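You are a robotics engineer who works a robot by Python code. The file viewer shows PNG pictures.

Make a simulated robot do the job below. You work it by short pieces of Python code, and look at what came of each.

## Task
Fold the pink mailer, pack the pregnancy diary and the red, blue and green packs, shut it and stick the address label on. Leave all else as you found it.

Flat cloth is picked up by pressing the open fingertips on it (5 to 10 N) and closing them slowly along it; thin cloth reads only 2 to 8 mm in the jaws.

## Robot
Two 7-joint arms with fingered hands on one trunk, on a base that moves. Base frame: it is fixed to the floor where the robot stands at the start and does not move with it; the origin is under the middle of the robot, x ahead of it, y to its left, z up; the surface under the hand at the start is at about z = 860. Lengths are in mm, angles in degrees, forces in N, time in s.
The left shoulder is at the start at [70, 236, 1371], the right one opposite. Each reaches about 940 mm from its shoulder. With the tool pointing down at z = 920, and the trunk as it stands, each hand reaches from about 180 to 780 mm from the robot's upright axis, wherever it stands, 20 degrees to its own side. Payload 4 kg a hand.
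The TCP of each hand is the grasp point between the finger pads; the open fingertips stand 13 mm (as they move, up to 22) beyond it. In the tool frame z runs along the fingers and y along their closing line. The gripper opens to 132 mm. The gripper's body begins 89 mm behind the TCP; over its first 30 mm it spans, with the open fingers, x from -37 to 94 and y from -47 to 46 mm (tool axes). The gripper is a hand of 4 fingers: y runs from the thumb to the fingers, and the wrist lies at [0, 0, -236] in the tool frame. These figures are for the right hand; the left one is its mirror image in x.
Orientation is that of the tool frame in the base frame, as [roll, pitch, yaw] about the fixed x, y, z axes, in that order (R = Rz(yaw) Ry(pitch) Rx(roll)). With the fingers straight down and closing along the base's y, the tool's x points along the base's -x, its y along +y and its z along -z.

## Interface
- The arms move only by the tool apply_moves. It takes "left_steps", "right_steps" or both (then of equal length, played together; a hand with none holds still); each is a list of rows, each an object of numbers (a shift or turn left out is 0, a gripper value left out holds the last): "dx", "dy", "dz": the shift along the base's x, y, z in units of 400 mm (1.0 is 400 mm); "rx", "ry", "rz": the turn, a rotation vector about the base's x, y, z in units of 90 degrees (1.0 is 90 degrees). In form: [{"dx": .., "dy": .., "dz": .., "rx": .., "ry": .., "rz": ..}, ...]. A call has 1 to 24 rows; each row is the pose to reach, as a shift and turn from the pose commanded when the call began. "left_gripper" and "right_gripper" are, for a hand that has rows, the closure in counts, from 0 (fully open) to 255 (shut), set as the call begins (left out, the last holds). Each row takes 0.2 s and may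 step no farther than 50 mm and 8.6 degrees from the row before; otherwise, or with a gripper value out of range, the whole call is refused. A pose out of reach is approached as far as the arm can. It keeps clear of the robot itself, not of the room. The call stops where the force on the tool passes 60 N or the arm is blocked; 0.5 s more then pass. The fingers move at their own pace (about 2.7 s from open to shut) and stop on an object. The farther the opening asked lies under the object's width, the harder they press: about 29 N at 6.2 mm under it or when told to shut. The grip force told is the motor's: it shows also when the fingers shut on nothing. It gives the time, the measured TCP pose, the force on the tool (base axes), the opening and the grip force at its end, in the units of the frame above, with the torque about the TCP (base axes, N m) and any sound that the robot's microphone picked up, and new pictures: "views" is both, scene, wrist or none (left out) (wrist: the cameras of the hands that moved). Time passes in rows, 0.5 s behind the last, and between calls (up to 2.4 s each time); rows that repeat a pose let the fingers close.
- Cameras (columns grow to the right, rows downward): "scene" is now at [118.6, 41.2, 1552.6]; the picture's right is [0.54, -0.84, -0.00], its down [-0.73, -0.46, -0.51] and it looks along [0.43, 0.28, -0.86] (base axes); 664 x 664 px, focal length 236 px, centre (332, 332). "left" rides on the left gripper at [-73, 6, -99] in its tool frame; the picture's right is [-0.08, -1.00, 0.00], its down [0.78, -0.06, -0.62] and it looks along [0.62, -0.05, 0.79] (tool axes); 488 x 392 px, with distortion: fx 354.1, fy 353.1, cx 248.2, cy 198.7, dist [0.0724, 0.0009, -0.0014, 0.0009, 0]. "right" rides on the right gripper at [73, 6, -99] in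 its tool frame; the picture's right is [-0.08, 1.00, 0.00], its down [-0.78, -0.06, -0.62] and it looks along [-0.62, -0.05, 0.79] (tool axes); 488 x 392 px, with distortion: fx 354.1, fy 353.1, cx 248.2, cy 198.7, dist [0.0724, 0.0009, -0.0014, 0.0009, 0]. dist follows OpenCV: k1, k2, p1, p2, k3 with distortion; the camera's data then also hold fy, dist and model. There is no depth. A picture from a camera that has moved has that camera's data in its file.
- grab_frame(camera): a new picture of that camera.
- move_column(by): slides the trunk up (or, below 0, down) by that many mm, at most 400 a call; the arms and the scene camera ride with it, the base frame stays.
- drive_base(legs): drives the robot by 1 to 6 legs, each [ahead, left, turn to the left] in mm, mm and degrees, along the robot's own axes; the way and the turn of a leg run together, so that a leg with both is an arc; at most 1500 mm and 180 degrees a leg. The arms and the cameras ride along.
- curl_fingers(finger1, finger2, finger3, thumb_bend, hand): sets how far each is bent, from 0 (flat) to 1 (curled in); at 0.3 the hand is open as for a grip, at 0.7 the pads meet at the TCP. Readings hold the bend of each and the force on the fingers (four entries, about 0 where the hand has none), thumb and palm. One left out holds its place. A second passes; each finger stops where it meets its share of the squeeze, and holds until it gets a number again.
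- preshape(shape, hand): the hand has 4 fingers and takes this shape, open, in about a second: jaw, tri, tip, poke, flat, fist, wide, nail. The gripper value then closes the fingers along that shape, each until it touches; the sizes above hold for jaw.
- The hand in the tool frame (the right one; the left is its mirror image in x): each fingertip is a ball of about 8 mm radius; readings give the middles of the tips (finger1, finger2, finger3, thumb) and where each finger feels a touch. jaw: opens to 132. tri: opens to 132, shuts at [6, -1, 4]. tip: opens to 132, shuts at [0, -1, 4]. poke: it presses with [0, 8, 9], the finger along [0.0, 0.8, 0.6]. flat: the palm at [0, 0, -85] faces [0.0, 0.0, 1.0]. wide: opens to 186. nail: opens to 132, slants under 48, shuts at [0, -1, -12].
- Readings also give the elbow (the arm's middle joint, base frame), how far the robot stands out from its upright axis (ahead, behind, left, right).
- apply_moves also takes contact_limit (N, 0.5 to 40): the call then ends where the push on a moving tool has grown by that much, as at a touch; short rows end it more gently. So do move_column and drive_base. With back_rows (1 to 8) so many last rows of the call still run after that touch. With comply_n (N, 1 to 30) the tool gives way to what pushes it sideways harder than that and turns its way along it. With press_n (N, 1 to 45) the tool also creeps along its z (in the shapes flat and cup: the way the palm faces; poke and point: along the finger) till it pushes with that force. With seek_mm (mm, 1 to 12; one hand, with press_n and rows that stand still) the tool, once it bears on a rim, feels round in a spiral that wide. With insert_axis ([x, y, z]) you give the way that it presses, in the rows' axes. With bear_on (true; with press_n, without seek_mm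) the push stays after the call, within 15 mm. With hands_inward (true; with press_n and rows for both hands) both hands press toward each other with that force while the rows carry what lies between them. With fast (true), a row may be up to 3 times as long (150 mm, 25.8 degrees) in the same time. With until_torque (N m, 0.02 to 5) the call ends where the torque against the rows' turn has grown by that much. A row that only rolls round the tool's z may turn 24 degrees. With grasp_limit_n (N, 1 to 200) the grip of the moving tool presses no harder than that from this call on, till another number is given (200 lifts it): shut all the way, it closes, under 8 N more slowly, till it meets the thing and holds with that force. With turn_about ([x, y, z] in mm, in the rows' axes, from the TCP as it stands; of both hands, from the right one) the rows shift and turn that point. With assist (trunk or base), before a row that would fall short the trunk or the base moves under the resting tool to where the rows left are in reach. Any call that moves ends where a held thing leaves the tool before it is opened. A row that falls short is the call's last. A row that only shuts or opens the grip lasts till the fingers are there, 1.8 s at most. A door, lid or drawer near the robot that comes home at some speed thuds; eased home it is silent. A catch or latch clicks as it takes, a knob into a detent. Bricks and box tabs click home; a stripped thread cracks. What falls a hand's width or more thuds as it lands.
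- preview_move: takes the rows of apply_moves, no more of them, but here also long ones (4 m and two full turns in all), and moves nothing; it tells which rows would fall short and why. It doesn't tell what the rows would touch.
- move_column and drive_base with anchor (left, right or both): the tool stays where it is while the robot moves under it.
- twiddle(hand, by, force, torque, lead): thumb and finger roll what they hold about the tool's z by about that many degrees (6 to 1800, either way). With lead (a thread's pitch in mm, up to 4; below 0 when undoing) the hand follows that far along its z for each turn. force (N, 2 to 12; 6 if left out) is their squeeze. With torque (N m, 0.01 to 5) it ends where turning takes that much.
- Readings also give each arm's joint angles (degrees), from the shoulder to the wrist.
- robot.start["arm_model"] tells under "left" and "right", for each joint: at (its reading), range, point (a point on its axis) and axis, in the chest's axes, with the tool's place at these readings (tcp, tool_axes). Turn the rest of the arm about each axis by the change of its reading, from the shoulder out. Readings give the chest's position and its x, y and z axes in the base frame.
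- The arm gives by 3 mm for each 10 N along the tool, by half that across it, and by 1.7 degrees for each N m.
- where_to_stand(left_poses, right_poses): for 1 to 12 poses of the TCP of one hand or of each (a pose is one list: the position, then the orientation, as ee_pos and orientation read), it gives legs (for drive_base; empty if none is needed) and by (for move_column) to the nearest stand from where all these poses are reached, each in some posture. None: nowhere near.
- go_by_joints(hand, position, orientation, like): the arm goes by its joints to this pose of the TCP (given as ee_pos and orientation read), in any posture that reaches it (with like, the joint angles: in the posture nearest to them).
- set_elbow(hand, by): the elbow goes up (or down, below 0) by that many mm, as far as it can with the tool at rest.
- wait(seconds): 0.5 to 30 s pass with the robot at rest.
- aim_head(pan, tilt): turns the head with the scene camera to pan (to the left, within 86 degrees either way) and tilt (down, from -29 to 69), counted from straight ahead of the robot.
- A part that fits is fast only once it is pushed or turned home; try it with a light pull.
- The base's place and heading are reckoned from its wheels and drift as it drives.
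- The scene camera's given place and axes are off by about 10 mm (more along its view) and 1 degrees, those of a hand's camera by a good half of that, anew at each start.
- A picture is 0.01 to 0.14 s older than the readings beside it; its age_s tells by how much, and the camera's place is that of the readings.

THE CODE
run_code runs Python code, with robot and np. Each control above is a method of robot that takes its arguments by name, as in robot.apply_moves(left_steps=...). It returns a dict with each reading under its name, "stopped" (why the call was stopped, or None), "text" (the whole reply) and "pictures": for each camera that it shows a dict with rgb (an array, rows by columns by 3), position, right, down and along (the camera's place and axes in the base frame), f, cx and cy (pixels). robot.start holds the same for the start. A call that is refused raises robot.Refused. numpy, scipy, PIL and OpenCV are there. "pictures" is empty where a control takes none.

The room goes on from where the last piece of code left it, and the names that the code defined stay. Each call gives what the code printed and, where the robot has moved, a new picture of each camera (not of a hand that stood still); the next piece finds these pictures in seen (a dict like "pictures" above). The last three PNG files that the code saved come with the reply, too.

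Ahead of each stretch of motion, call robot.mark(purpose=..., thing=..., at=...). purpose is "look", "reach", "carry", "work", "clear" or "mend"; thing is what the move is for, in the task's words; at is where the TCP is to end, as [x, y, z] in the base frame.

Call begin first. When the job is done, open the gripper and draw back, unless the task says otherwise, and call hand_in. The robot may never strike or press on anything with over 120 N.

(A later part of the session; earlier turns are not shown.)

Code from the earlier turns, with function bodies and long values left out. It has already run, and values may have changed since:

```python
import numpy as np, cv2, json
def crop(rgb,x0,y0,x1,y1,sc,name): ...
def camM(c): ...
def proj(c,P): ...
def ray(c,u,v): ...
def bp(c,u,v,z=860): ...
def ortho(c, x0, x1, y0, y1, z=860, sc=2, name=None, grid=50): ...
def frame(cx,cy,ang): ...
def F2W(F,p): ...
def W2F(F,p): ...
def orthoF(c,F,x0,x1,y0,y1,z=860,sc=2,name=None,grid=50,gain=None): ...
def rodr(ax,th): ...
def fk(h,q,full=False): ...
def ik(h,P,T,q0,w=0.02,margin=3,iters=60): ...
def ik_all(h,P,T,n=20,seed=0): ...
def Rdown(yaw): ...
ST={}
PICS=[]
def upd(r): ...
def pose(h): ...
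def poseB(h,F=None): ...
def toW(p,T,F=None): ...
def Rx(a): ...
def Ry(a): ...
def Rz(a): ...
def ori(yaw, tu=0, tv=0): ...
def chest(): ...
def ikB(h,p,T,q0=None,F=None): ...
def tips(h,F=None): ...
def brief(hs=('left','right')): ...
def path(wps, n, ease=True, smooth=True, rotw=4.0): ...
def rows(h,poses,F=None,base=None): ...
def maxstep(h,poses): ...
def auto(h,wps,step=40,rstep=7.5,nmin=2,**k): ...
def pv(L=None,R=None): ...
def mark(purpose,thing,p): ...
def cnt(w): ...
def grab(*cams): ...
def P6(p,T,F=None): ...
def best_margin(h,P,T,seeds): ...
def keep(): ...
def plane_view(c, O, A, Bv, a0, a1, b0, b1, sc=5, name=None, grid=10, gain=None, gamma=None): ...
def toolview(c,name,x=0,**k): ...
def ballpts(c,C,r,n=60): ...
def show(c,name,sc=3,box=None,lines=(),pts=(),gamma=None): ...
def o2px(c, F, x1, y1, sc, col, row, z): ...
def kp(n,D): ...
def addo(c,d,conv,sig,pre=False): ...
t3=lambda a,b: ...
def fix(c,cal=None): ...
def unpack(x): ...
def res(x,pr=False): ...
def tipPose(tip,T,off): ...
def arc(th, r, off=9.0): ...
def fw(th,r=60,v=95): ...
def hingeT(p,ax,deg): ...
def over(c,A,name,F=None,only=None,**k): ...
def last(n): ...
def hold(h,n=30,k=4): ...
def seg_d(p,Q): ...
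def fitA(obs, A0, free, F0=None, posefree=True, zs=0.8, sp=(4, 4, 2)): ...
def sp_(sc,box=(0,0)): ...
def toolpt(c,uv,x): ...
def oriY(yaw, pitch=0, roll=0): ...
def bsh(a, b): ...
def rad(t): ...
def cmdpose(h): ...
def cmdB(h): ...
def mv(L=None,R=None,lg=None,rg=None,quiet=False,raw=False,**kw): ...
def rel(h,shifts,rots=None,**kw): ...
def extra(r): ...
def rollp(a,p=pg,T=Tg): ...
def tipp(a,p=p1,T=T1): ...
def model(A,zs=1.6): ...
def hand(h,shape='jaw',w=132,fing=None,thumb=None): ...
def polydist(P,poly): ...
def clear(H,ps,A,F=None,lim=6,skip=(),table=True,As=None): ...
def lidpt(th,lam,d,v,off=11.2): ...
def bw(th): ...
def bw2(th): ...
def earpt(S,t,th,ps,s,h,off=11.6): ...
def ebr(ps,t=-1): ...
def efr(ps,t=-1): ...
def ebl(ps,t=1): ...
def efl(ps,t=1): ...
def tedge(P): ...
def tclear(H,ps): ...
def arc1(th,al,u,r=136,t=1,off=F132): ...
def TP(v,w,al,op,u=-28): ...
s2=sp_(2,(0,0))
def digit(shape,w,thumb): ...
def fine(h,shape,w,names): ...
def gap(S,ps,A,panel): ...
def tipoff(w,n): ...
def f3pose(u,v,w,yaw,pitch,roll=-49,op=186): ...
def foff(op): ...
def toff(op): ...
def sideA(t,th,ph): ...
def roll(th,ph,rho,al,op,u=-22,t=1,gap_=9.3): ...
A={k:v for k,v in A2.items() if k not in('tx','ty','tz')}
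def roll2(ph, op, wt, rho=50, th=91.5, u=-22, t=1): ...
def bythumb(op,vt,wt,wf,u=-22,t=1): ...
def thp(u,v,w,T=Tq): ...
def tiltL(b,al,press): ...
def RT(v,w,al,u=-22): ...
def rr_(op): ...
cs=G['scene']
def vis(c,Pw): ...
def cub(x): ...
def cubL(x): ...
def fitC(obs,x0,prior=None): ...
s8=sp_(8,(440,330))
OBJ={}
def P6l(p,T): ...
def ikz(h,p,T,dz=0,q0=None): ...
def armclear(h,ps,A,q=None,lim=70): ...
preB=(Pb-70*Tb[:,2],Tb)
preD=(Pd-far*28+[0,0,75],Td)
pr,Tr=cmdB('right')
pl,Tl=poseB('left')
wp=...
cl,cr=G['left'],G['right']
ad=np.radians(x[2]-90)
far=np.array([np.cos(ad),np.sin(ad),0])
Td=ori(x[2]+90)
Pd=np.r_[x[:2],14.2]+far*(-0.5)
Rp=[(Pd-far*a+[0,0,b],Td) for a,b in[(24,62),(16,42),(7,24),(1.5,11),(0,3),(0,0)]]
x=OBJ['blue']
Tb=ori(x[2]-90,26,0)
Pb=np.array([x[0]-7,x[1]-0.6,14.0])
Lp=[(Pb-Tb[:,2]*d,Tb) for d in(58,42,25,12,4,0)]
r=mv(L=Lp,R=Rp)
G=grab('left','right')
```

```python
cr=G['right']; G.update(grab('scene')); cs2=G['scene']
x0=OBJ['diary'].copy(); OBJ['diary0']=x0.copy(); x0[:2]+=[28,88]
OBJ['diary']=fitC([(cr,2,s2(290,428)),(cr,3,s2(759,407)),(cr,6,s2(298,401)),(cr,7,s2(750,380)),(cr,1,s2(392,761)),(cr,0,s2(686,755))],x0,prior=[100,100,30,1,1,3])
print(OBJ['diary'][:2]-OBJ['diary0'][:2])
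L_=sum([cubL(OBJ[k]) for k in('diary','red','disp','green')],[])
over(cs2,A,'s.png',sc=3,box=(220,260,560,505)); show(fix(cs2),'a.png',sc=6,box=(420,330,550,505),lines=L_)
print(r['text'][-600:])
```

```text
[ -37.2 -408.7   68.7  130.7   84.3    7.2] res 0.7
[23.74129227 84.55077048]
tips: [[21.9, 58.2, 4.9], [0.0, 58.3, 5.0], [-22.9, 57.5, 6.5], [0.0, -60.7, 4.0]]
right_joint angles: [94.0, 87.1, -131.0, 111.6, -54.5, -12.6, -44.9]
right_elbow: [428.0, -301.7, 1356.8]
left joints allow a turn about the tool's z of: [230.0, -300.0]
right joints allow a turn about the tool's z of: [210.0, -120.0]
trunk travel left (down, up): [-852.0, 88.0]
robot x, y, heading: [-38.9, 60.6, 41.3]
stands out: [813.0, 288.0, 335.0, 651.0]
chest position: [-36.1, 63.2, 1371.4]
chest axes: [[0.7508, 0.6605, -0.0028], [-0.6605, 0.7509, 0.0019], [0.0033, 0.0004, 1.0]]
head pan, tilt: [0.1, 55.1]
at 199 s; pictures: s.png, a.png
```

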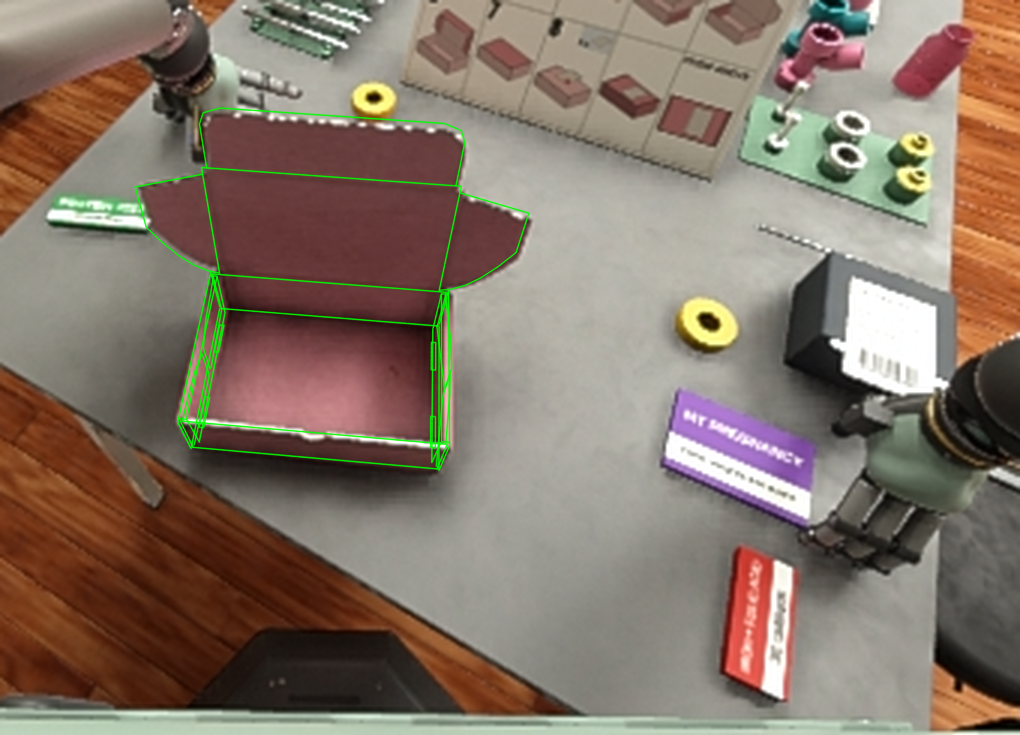

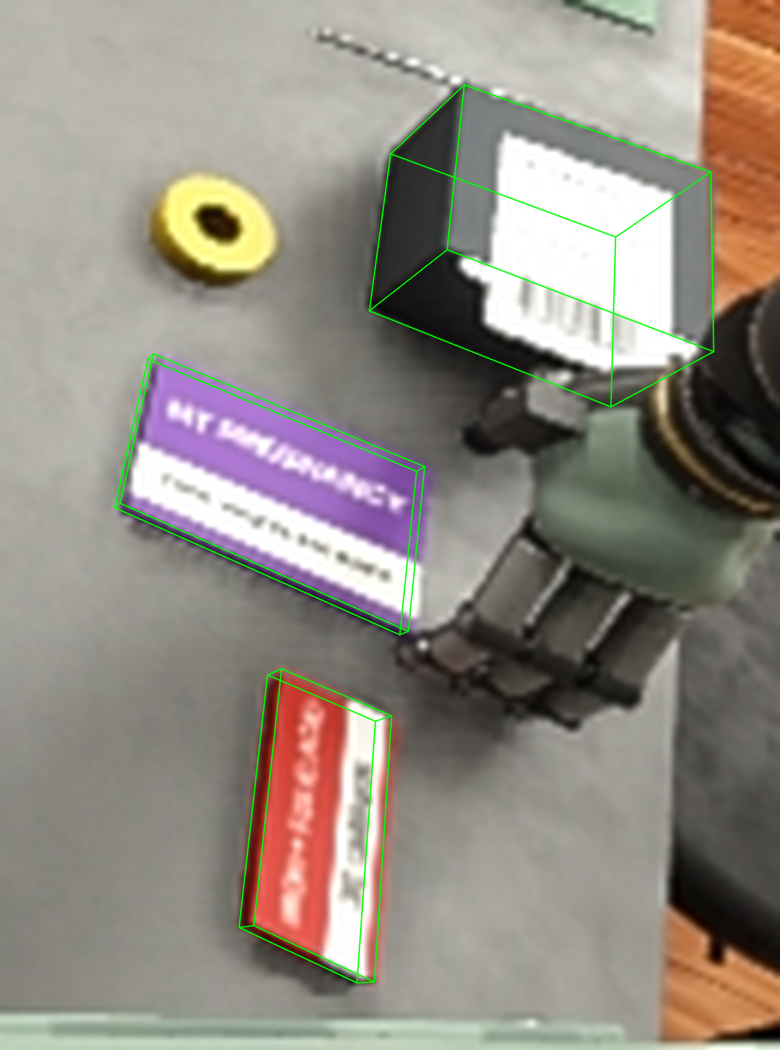

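```python
x=OBJ['diary']; ad=np.radians(x[2]-90); far=np.array([np.cos(ad),np.sin(ad),0]); Td=ori(x[2]+90); Pd=np.r_[x[:2],13.8]+far*(-0.5)+[0,-1,0]
p0,T0=poseB('right')
Rp=path([(p0,T0),(p0+0.15*(Pd-p0)+[0,0,9],Td),(p0+0.75*(Pd-p0)+[0,0,9],Td),(Pd,Td)],7)
pl,Tl=poseB('left'); th=pl+Tl@np.array([0,-50.2,2.4])
Tb=Rz(0)@Rx(2.2)@ori(OBJ['blue'][2]-90,26,0); Pb2=th-Tb@np.array([0,-50.2,2.4])+[0,1.0,0.3]
print(Pb2,(Pb2+Tb@[0,48.6,5.1]).round(1),(Pb2+Tb@[0,-50.2,2.4]).round(1))
mark('mend','pregnancy diary',Pd)
r=mv(L=[(Pb2,Tb)]*7,R=Rp,lg=255,grasp_limit_n=16)
G=grab('left','right')
show(fix(G['left']),'l.png',sc=2,lines=cubL(OBJ['blue'])); show(fix(G['right']),'r.png',sc=2,lines=cubL(OBJ['diary']));
```

```text
[349.77568604 171.44651932  14.82193108] [355.9 123.2  10.3] [346.9 221.6  12.7]
   > left_touch: [-, [-3.0, 28.6, 10.8], -, [-2.5, -38.4, 10.2]]
t 200.9 stopped None
left p [348.6 173.1  13.3] z [ 0.443  0.039 -0.896] y [ 0.084 -0.996 -0.002] F [0.4 0.6 1.8] M [ 0.02 -0.    0.04] w 51.6 gf 6.1 tip ff [0.1, 2.5, 0.0, 0.0, 2.7, 0.0]
    tips [[331.4, 68.8, 14.1], [354.6, 142.1, 8.3], [372.4, 73.2, 34.3], [347.0, 213.2, 9.5]] q [77.7, 7.5, -117.5, 37.6, -40.8, -2.3, 39.5]
right p [ -37.1 -410.    14.8] z [-0.006  0.    -1.   ] y [-0.931  0.365  0.005] F [0.4 0.2 0.6] M [-0.   -0.02  0.03] w 100.1 gf 0.1 jaw ff [0.0, 0.0, 0.1, 0.0, 0.0, 0.0]
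    tips [[-99.3, -409.1, 10.2], [-91.4, -388.7, 10.1], [-82.3, -367.6, 8.6], [19.4, -432.2, 10.5]] q [87.5, 74.5, -124.4, 115.9, -56.5, -15.7, -27.6]
at 201 s; pictures: scene, right, left, l.png, r.png
```

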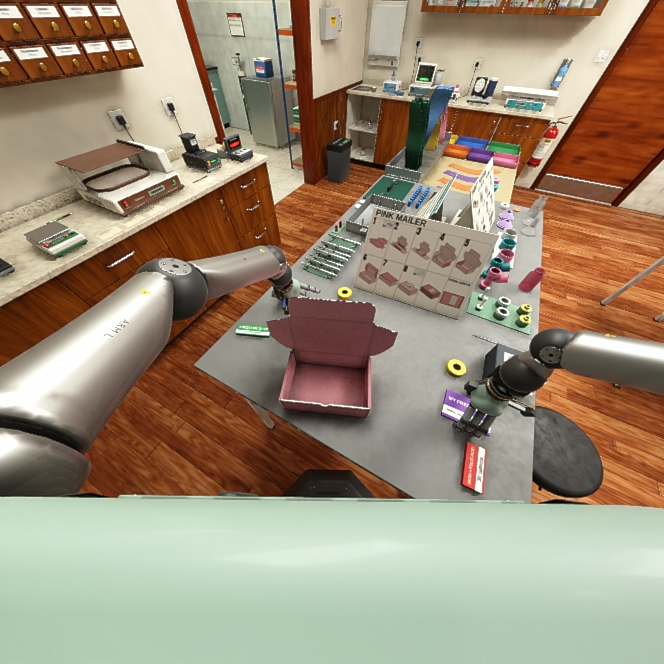

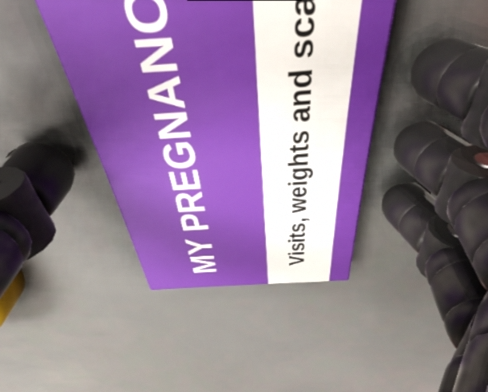

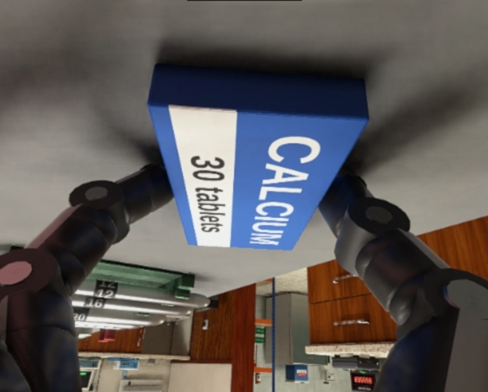

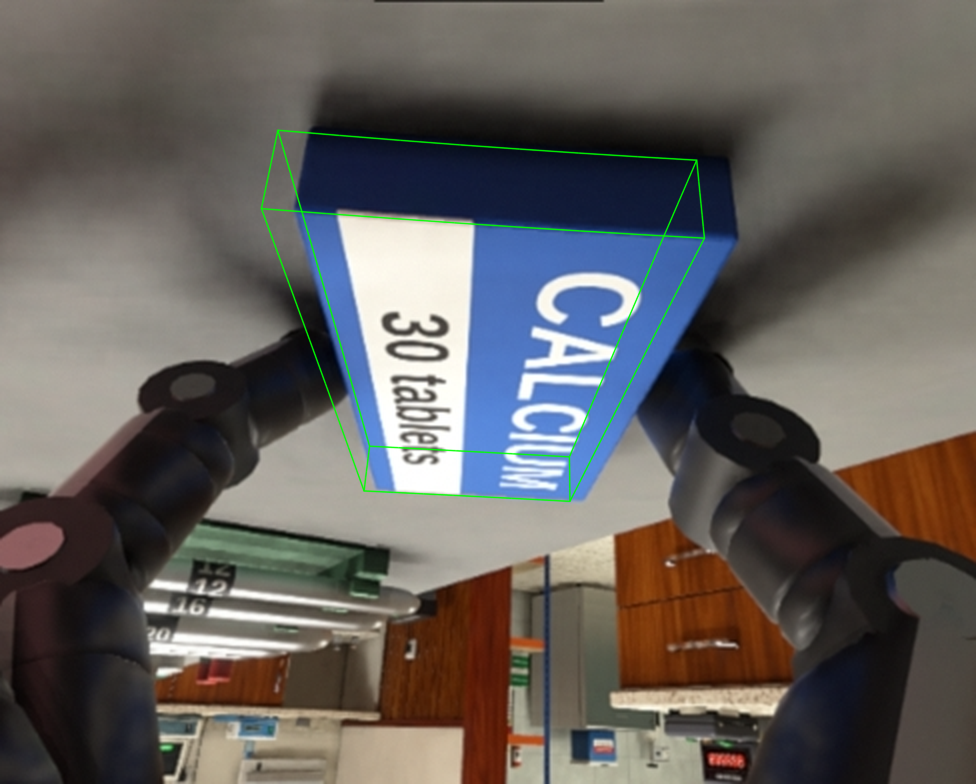

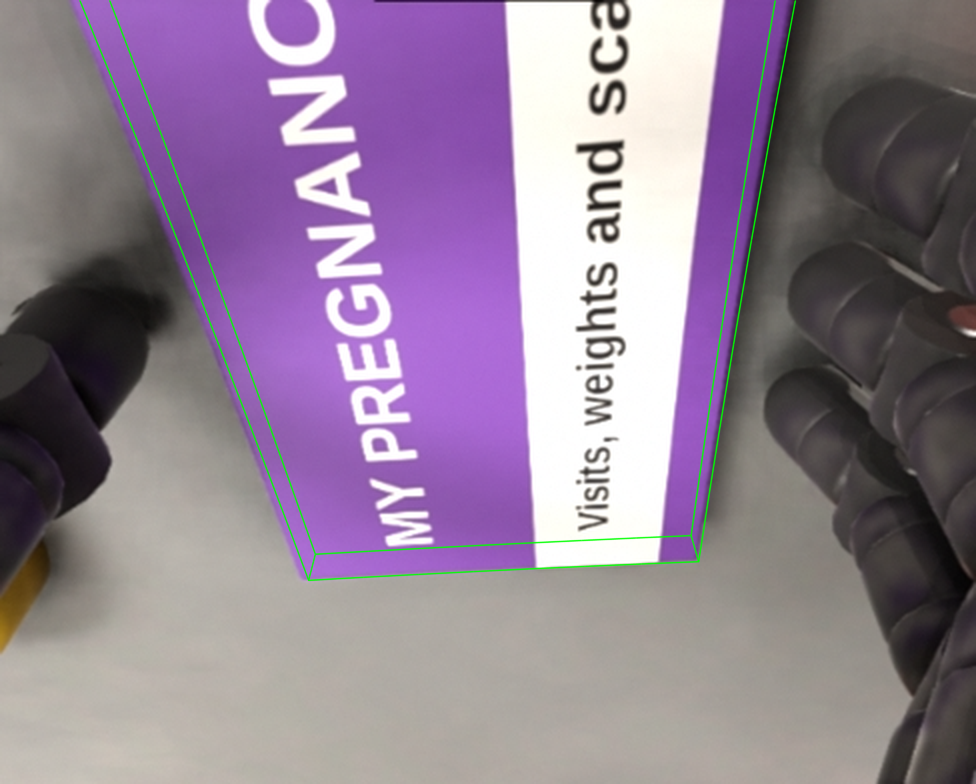

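```python
mark('reach','pregnancy diary',Pd)
r=upd(robot.apply_moves(right_steps=[dict(dx=0.0)]*6,right_gripper=255,grasp_limit_n=22,press_n=2)); extra(r); brief()
G=grab('left','right')
show(fix(G['left']),'l.png',sc=2,lines=cubL(OBJ['blue'])); show(fix(G['right']),'r.png',sc=2,lines=cubL(OBJ['diary']));
```

```text
> left_mean force: [0.92, -1.2, 3.34]
   > left_touch: [[-25.9, 87.0, 5.4], [0.4, 23.3, 5.3], -, [-0.6, -31.9, 4.1]]
   > right_mean force: [-0.2, -0.16, 2.78]
   > right_touch: [[22.8, 39.8, 6.8], [-0.4, 40.0, 6.6], [-22.7, 40.2, 5.7], [0.0, -44.6, 6.5]]
t 203.6 stopped None
left p [348.8 171.4  13. ] z [ 0.444  0.029 -0.896] y [ 0.084 -0.996  0.009] F [-0.8 -0.9  2.6] M [-0.26  0.04 -0.05] w 48.8 gf 15.8 tip ff [2.6, 15.1, 0.1, 0.0, 16.3, 0.0]
    tips [[335.8, 82.7, 3.6], [352.8, 142.5, 9.2], [377.3, 95.5, 20.9], [346.8, 209.8, 9.8]] q [77.6, 7.6, -117.3, 37.5, -40.6, -1.8, 39.4]
right p [ -35.8 -409.9   14.5] z [-0.003  0.001 -1.   ] y [-0.931  0.364  0.003] F [ 0.1 -1.2  3.1] M [-0.07 -0.15 -0.06] w 75.9 gf 22.0 jaw ff [7.8, 7.1, 6.4, 0.1, 20.7, 0.0]
    tips [[-86.5, -414.6, 9.3], [-77.6, -393.2, 9.7], [-70.0, -372.9, 9.5], [11.8, -429.2, 10.0]] q [87.6, 74.6, -124.3, 116.0, -56.5, -15.9, -27.6]
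at 204 s; pictures: scene, right, l.png, r.png
```

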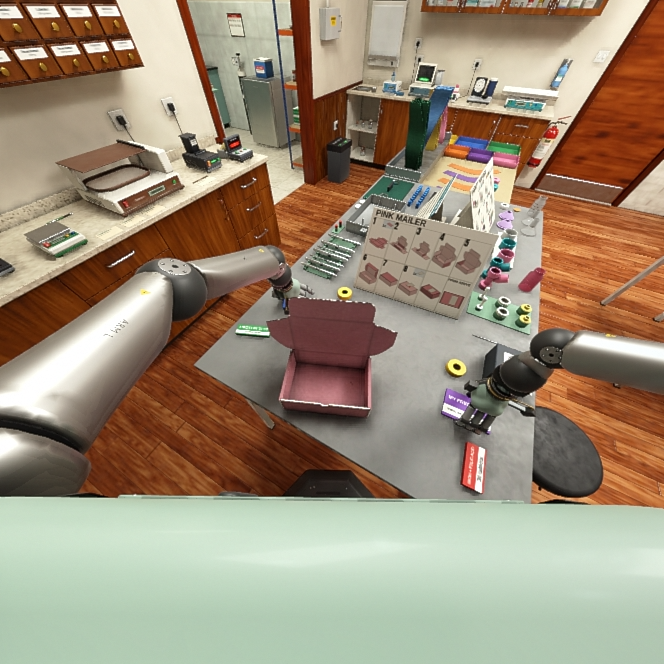

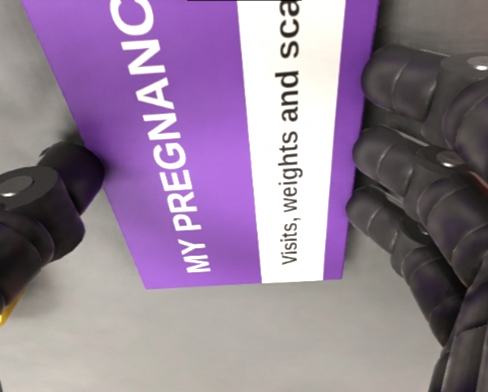

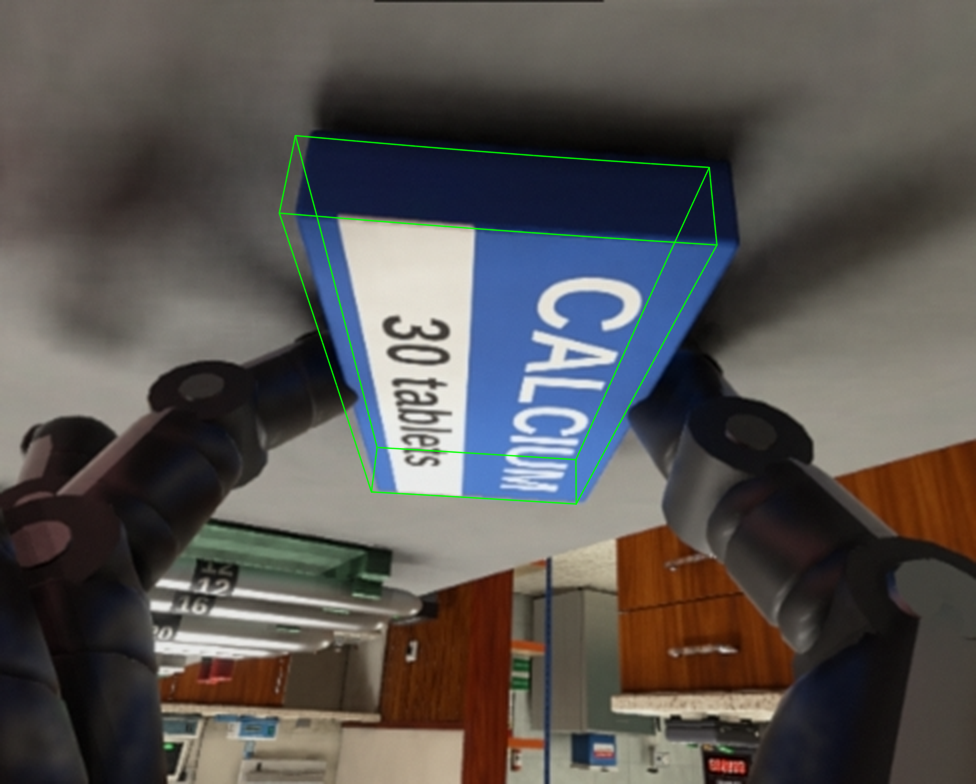

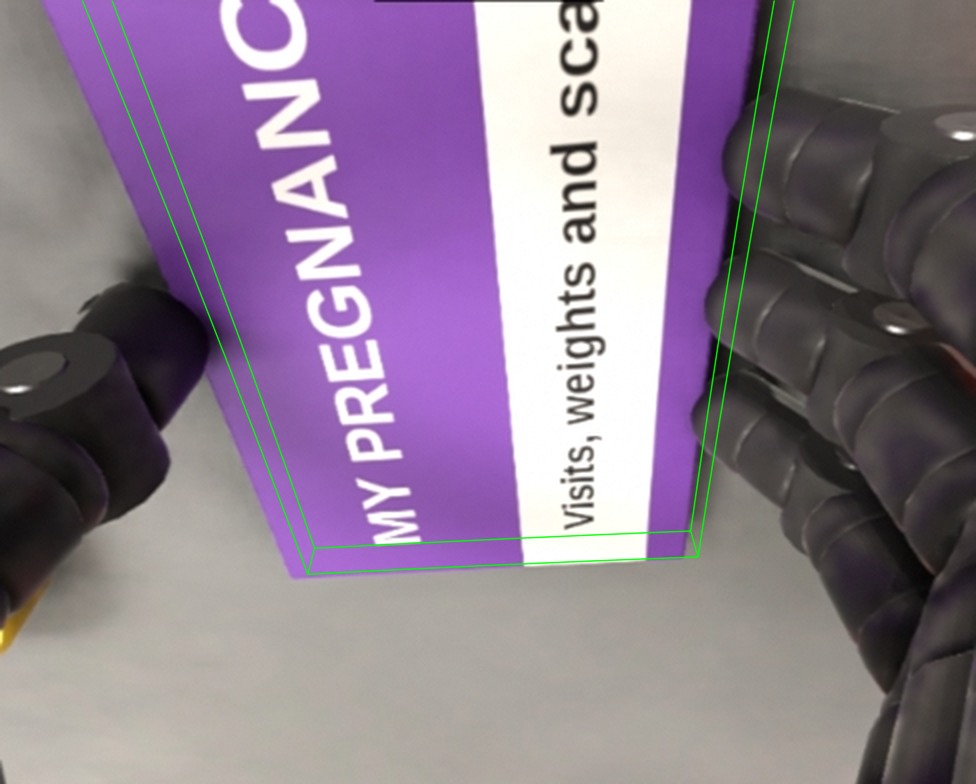

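```python
print(ST['left_bend'])
p0,T0=poseB('right'); T1=ori(180)
wp=[(p0,T0),(p0+[0,3,28],T0),(np.array([-24,-330,92.]),ori(164)),(np.array([-6,-150,122.]),ori(176)),(np.array([0,-22,112.]),T1),(np.array([0,0,66.]),T1),(np.array([0,0,16.8]),T1)]
Rp=path(wp,21); print(maxstep('right',Rp))
H=hand('right','jaw',85); item=np.array([[x,y-2.3,10.5,4.] for x in(-62,0,62) for y in(-39,39)])
clear((np.vstack([H[0],item]),np.r_[H[1],['item']*6]),Rp,A,lim=12,table=False)
pl,Tl=poseB('left')
Lp=path([(pl,Tl),(pl+[-3,0,14],Tl),(pl+[-22,6,36],Tl)],8)
mark('carry','pregnancy diary',Rp[-1][0])
r=mv(L=Lp,R=Rp)
print(ST['left_bend'],ST['left_fingertips'])
G=grab('scene','left','right')
over(G['scene'],A,'s.png',sc=4,box=(230,260,480,460)); show(G['left'],'l.png',sc=2); over(G['right'],A,'r.png',sc=2);
```

```text
[0.18, 0.58, 0.26, 0.53]
(np.float64(36.193256050279196), np.float64(2.1274276980143547))
0 [-36.0, -410.0, 18.0] []
1 [-36.0, -409.0, 30.0] []
2 [-36.0, -406.0, 45.0] []
3 [-34.0, -393.0, 62.0] []
4 [-29.0, -363.0, 80.0] []
5 [-24.0, -330.0, 92.0] []
6 [-20.0, -300.0, 100.0] []
7 [-17.0, -269.0, 108.0] []
8 [-13.0, -237.0, 114.0] []
9 [-10.0, -204.0, 119.0] []
10 [-7.0, -171.0, 121.0] []
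11 [-5.0, -138.0, 122.0] []
12 [-3.0, -102.0, 121.0] []
13 [-1.0, -66.0, 119.0] []
14 [-0.0, -36.0, 115.0] []
15 [0.0, -14.0, 106.0] []
16 [0.0, -1.0, 73.0] []
17 [0.0, 0.0, 49.0] ['F:f1m 10', 'B:thm 11', 'lid:thm 11']
18 [0.0, 0.0, 31.0] ['F:f1m 10', 'B:thp 10', 'lid:thp 10']
19 [0.0, 0.0, 20.0] ['base:item 4', 'F:f1m 10', 'B:thp 10']
20 [0.0, 0.0, 17.0] ['base:item 1', 'F:f1m 10', 'B:thp 10']
   > left_touch: [-, [0.6, 23.3, 4.9], -, [-0.2, -31.4, 2.7]]
   > right_touch: [[23.3, 21.9, 9.0], [-0.2, 22.3, 9.0], [-22.8, 22.1, 8.5], [-0.9, -19.4, 10.0]]
t 209.0 stopped None
left p [326.8 179.4  50.7] z [ 0.44   0.03  -0.897] y [ 0.082 -0.997  0.006] F [ 0.7 -0.9 -0.1] M [-0.02 -0.02  0.03] w 48.8 gf 15.6 tip ff [0.1, 15.0, 0.0, 0.1, 15.0, 0.0]
    tips [[313.6, 96.0, 39.4], [330.7, 150.5, 46.8], [355.1, 103.4, 58.2], [324.8, 217.8, 47.6]] q [82.8, 15.7, -114.9, 54.6, -44.3, -8.7, 43.2]
right p [-1.5  0.1 20.6] z [ 0.01  -0.002 -1.   ] y [-1.     0.004 -0.01 ] F [-2.4 -0.4  8. ] M [-0.02  0.06  0.  ] w 38.3 gf 15.6 jaw ff [2.1, 1.8, 1.4, 0.1, 4.1, 0.0]
    tips [[-26.4, -22.9, 16.6], [-26.5, 0.1, 16.3], [-27.2, 23.5, 16.2], [16.1, -0.4, 22.8]] q [84.1, 6.1, -116.2, 96.5, -64.0, -9.4, 4.2]
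[0.22, 0.58, 0.26, 0.53] [[-23.1, 81.9, 1.8], [-0.4, 29.1, 4.3], [22.9, 78.1, 3.4], [-0.2, -38.5, 3.1]]
at 209 s; pictures: scene, right, left, s.png, l.png, r.png
```

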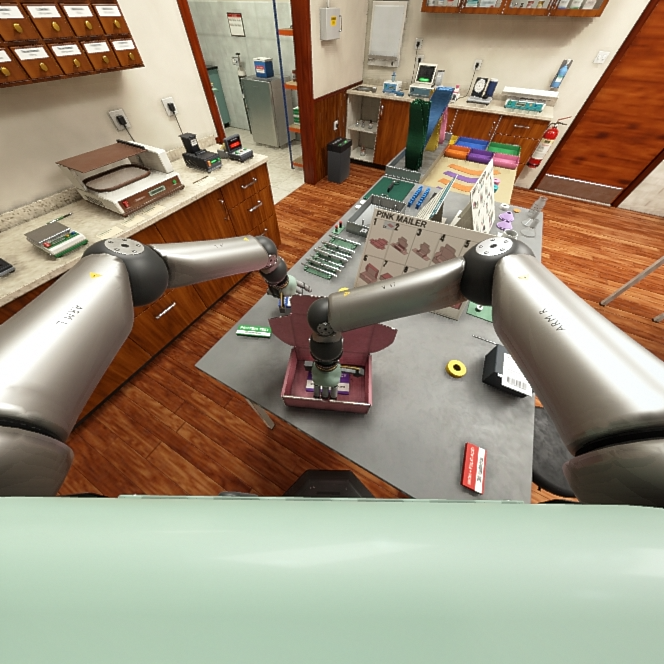

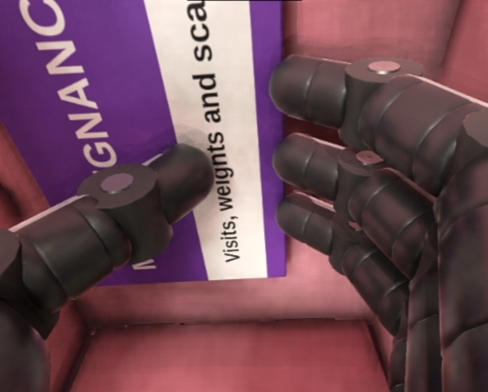

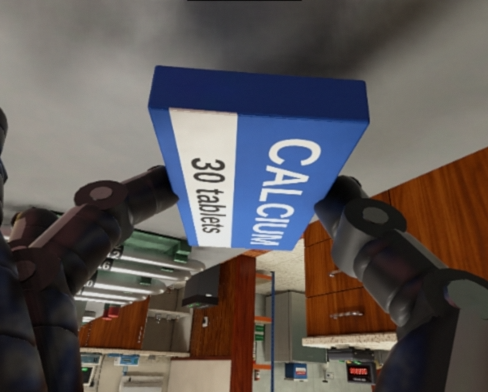

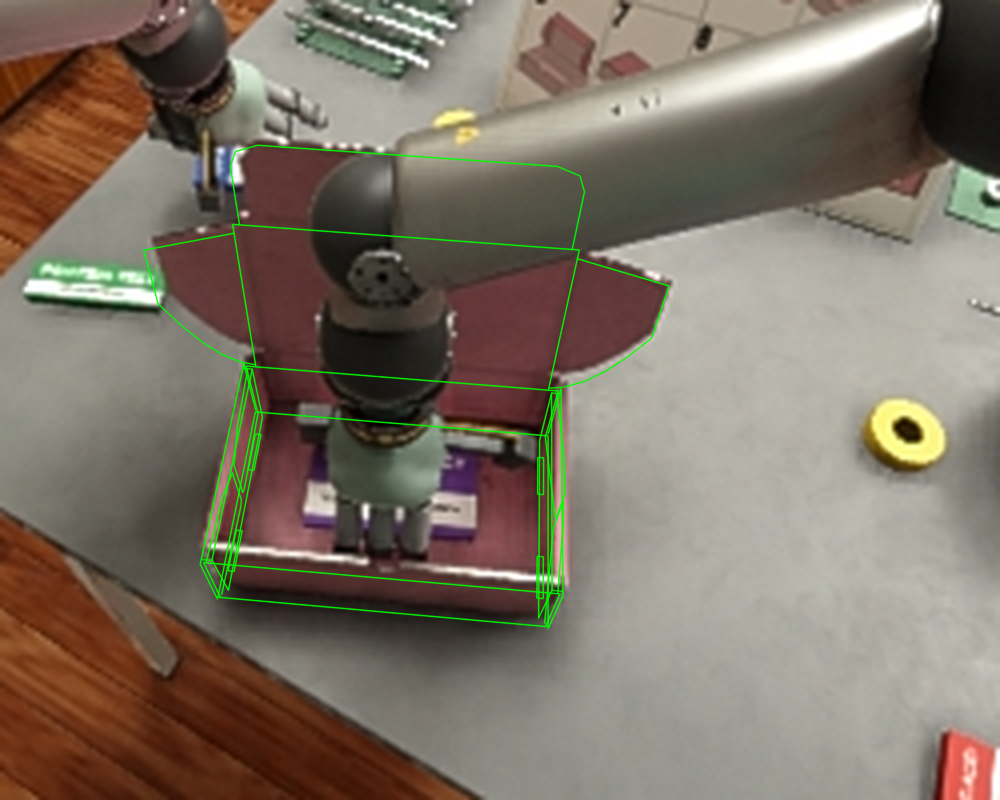

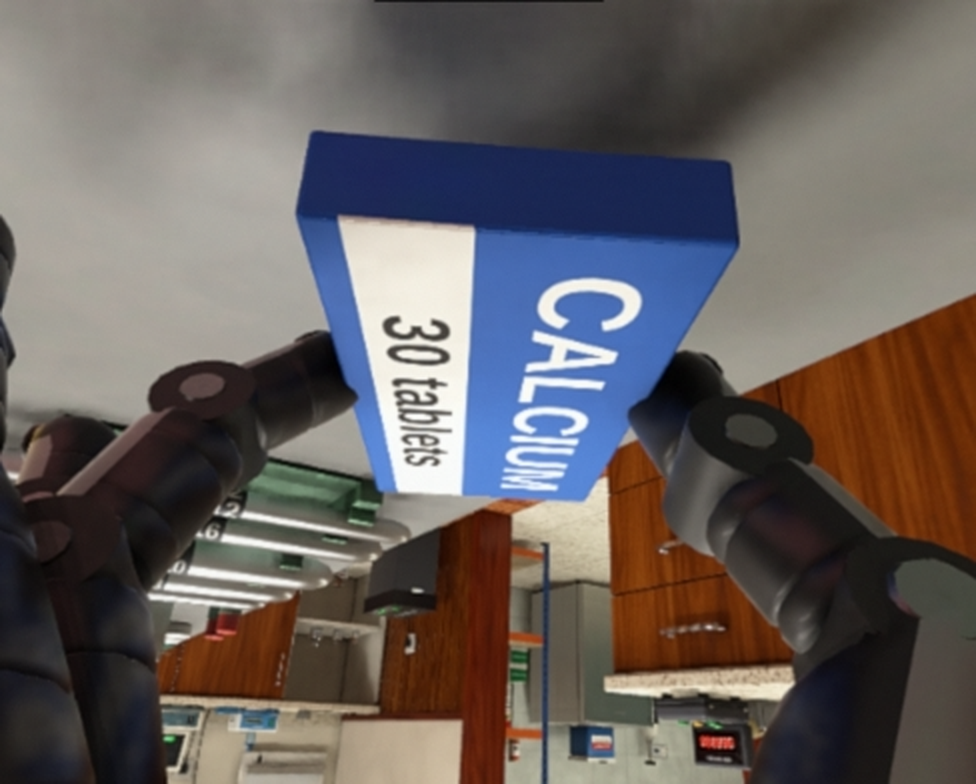

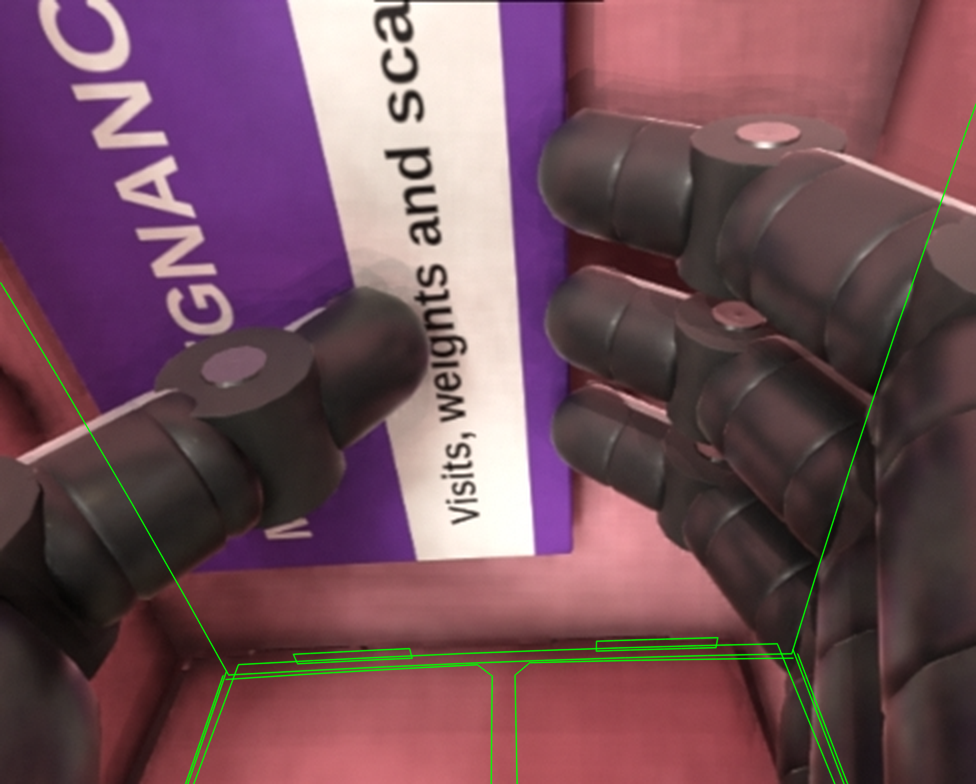

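```python
x=OBJ['red']; Tr_=ori(x[2]+90); Pr=np.r_[x[:2],15.5]; preR=(Pr+[0,0,48],Tr_)
p0,T0=cmdB('right')
wp=[(p0+[-1,0,6],T0),(np.array([-2,-3,60.]),ori(180)),(np.array([-8,-50,118.]),ori(170)),(np.array([-55,-190,118.]),ori(136)),(np.array([-140,-335,88.]),ori(92)),preR]
Rp=[wp[0]]+path(wp,20); print(maxstep('right',Rp))
Bs=np.array([10,0,0.])
clear(hand('right','jaw',64),[(p-Bs,T) for p,T in Rp],A,lim=8,table=False)
pl,Tl=poseB('left'); Tp=Rx(-2)@ori(-90,26,0)
print(Tp[:,1].round(3),Tl[:,1].round(3))
wp=[(pl,Tl),(np.array([285,232,86.]),Tl),(np.array([190,305,104.]),Tl),(np.array([70,306,120.]),Tp),(np.array([0,215,128.]),Tp),(np.array([2,95,124.]),Tp),(np.array([6,46,112.]),Tp)]
Lp=path(wp,21); print(maxstep('left',Lp))
HL=hand('left','jaw',54); HL[0][:12,1]+=np.repeat([10,30,48],4); HL[0][24:36,1]+=np.repeat([10,30,48],4)
it=np.array([Tl.T@np.array([a+7,b+3,-7]) for a in(-49,0,49) for b in(-21,21)]); HL=(np.vstack([HL[0],np.c_[it,np.full(6,6.5)]]),np.r_[HL[1],['item']*6])
clear(HL,[(p-Bs,T) for p,T in Lp],A,lim=20,table=False)
SL,SR=HL[0],hand('right','jaw',64)[0]
print([int((np.linalg.norm((a[0]+SL[:,:3]@a[1].T)[:,None]-(b[0]+SR[:,:3]@b[1].T)[None],axis=2)-SL[:,3,None]-SR[None,:,3]).min()) for a,b in zip(Lp,Rp)])
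pv(L=Lp,R=Rp)
```

```text
(np.float64(37.236296128186105), np.float64(8.341870709310664))
0 [-12.0, 0.0, 24.0] ['F:f1p -1']
1 [-12.0, 0.0, 28.0] ['F:f1p -0']
2 [-12.0, -0.0, 39.0] ['F:f1m 1']
3 [-12.0, -3.0, 58.0] ['F:f1m 4']
4 [-13.0, -12.0, 84.0] []
5 [-16.0, -36.0, 112.0] []
6 [-20.0, -62.0, 118.0] []
7 [-28.0, -92.0, 118.0] []
8 [-40.0, -126.0, 118.0] []
9 [-52.0, -160.0, 118.0] []
10 [-65.0, -191.0, 118.0] []
11 [-79.0, -220.0, 116.0] []
12 [-95.0, -249.0, 112.0] []
13 [-112.0, -277.0, 105.0] []
14 [-129.0, -303.0, 98.0] []
15 [-146.0, -329.0, 90.0] []
16 [-162.0, -353.0, 82.0] []
17 [-175.0, -371.0, 74.0] []
18 [-184.0, -383.0, 68.0] []
19 [-189.0, -391.0, 65.0] []
20 [-191.0, -393.0, 63.0] []
[ 0.    -0.999  0.035] [ 0.082 -0.997  0.006]
(np.float64(43.80891199404545), np.float64(1.5149212756539492))
0 [315.0, 182.0, 53.0] []
1 [309.0, 191.0, 60.0] []
2 [299.0, 205.0, 71.0] []
3 [283.0, 224.0, 83.0] []
4 [259.0, 249.0, 91.0] []
5 [231.0, 278.0, 96.0] []
6 [201.0, 300.0, 101.0] []
7 [168.0, 305.0, 106.0] []
8 [130.0, 306.0, 111.0] []
9 [91.0, 306.0, 116.0] []
10 [58.0, 306.0, 120.0] []
11 [28.0, 289.0, 124.0] []
12 [2.0, 254.0, 127.0] []
13 [-10.0, 217.0, 128.0] []
14 [-10.0, 182.0, 128.0] []
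15 [-9.0, 145.0, 127.0] []
16 [-8.0, 108.0, 125.0] []
17 [-7.0, 81.0, 122.0] []
18 [-6.0, 61.0, 117.0] []
19 [-4.0, 50.0, 113.0] ['lid:item 20']
20 [-4.0, 46.0, 112.0] ['lid:item 19']
[179, 180, 182, 185, 199, 228, 260, 290, 316, 338, 354, 356, 343, 332, 327, 320, 313, 310, 309, 308, 308]
every row is in reach
left fingertips at the last pose, as now bent (base frame): [[284.0, 309.0, 965.0], [269.0, 365.0, 970.0], [315.0, 338.0, 983.0], [228.0, 417.0, 970.0]]
right fingertips at the last pose, as now bent (base frame): [[338.0, -64.0, 917.0], [360.0, -57.0, 918.0], [381.0, -49.0, 917.0], [370.0, -89.0, 923.0]]
at 209 s; pictures: scene
```

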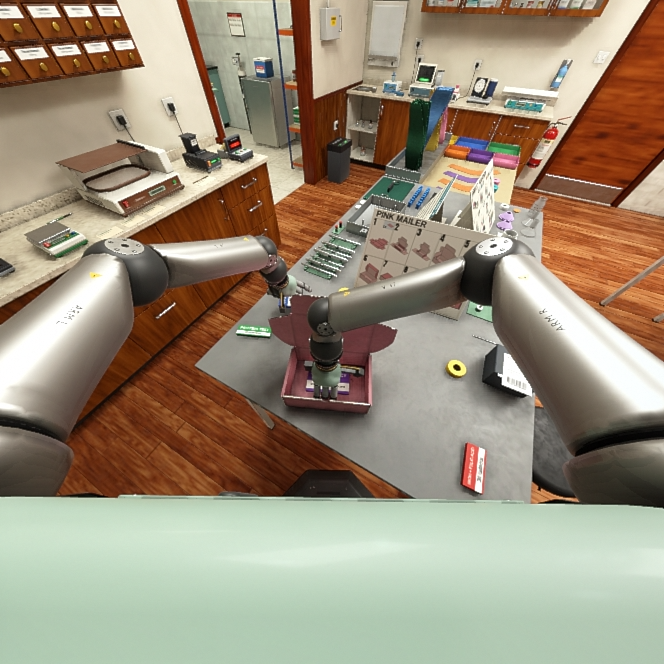

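```python
wp=[(p0+[0,0,9],T0),(np.array([8,-3,58.]),ori(180)),(np.array([2,-50,118.]),ori(170)),(np.array([-52,-190,118.]),ori(136)),(np.array([-140,-335,88.]),ori(92)),preR]
wp0=[(p0+[0,0,9],T0),(p0+[5,0,18],T0)]
Rp=wp0+path([wp0[1]]+wp[1:],20); print(maxstep('right',Rp))
clear(hand('right','jaw',64),[(p-Bs,T) for p,T in Rp[:6]],A,lim=8,table=False)
mark('carry','blue pack',Lp[-1][0])
r=mv(L=[Lp[0]]+Lp,R=Rp,rg=cnt(64))
G=grab('scene','left','right')
over(G['scene'],A,'s.png',sc=5,box=(230,270,430,440)); over(G['left'],A,'l.png',sc=2); show(fix(G['right']),'r.png',sc=2,lines=cubL(OBJ['red']));
```

```text
(np.float64(35.573040146609976), np.float64(8.187532810155098))
0 [-11.0, 0.0, 27.0] ['F:f1p 0']
1 [-6.0, 0.0, 36.0] ['F:f1p 6']
2 [-5.0, 0.0, 39.0] ['F:f1m 8']
3 [-3.0, -1.0, 50.0] []
4 [-2.0, -6.0, 68.0] []
5 [-4.0, -20.0, 95.0] []
   > left_touch: [-, [0.3, 21.9, 4.9], -, [0.3, -30.5, 2.7]]
t 214.7 stopped None
left p [  4.4  44.5 113.1] z [ 0.435 -0.031 -0.9  ] y [ 0.    -0.999  0.035] F [-0.7  0.6 -0.6] M [-0.03  0.01  0.03] w 48.9 gf 16.1 tip ff [0.0, 14.7, 0.0, 0.0, 14.7, 0.0]
    tips [[-15.6, -37.7, 104.3], [6.0, 15.3, 110.1], [26.5, -33.3, 122.7], [5.6, 82.9, 108.9]] q [94.8, 14.9, -118.6, 126.7, -70.2, -37.6, 106.5]
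right p [-179.4 -393.8   64.8] z [ 0.001  0.013 -1.   ] y [0.328 0.945 0.012] F [-0.3 -0.   0.5] M [-0.01 -0.03  0.  ] w 63.3 gf 0.0 jaw ff [0.0, 0.0, 0.0, 0.1, 0.1, 0.0]
    tips [[-188.6, -349.0, 59.7], [-166.5, -355.7, 60.7], [-144.3, -363.7, 60.4], [-192.6, -431.9, 60.1]] q [88.2, 96.1, -126.4, 141.2, -63.0, -28.3, 61.4]
at 215 s; pictures: scene, right, left, s.png, l.png, r.png
```

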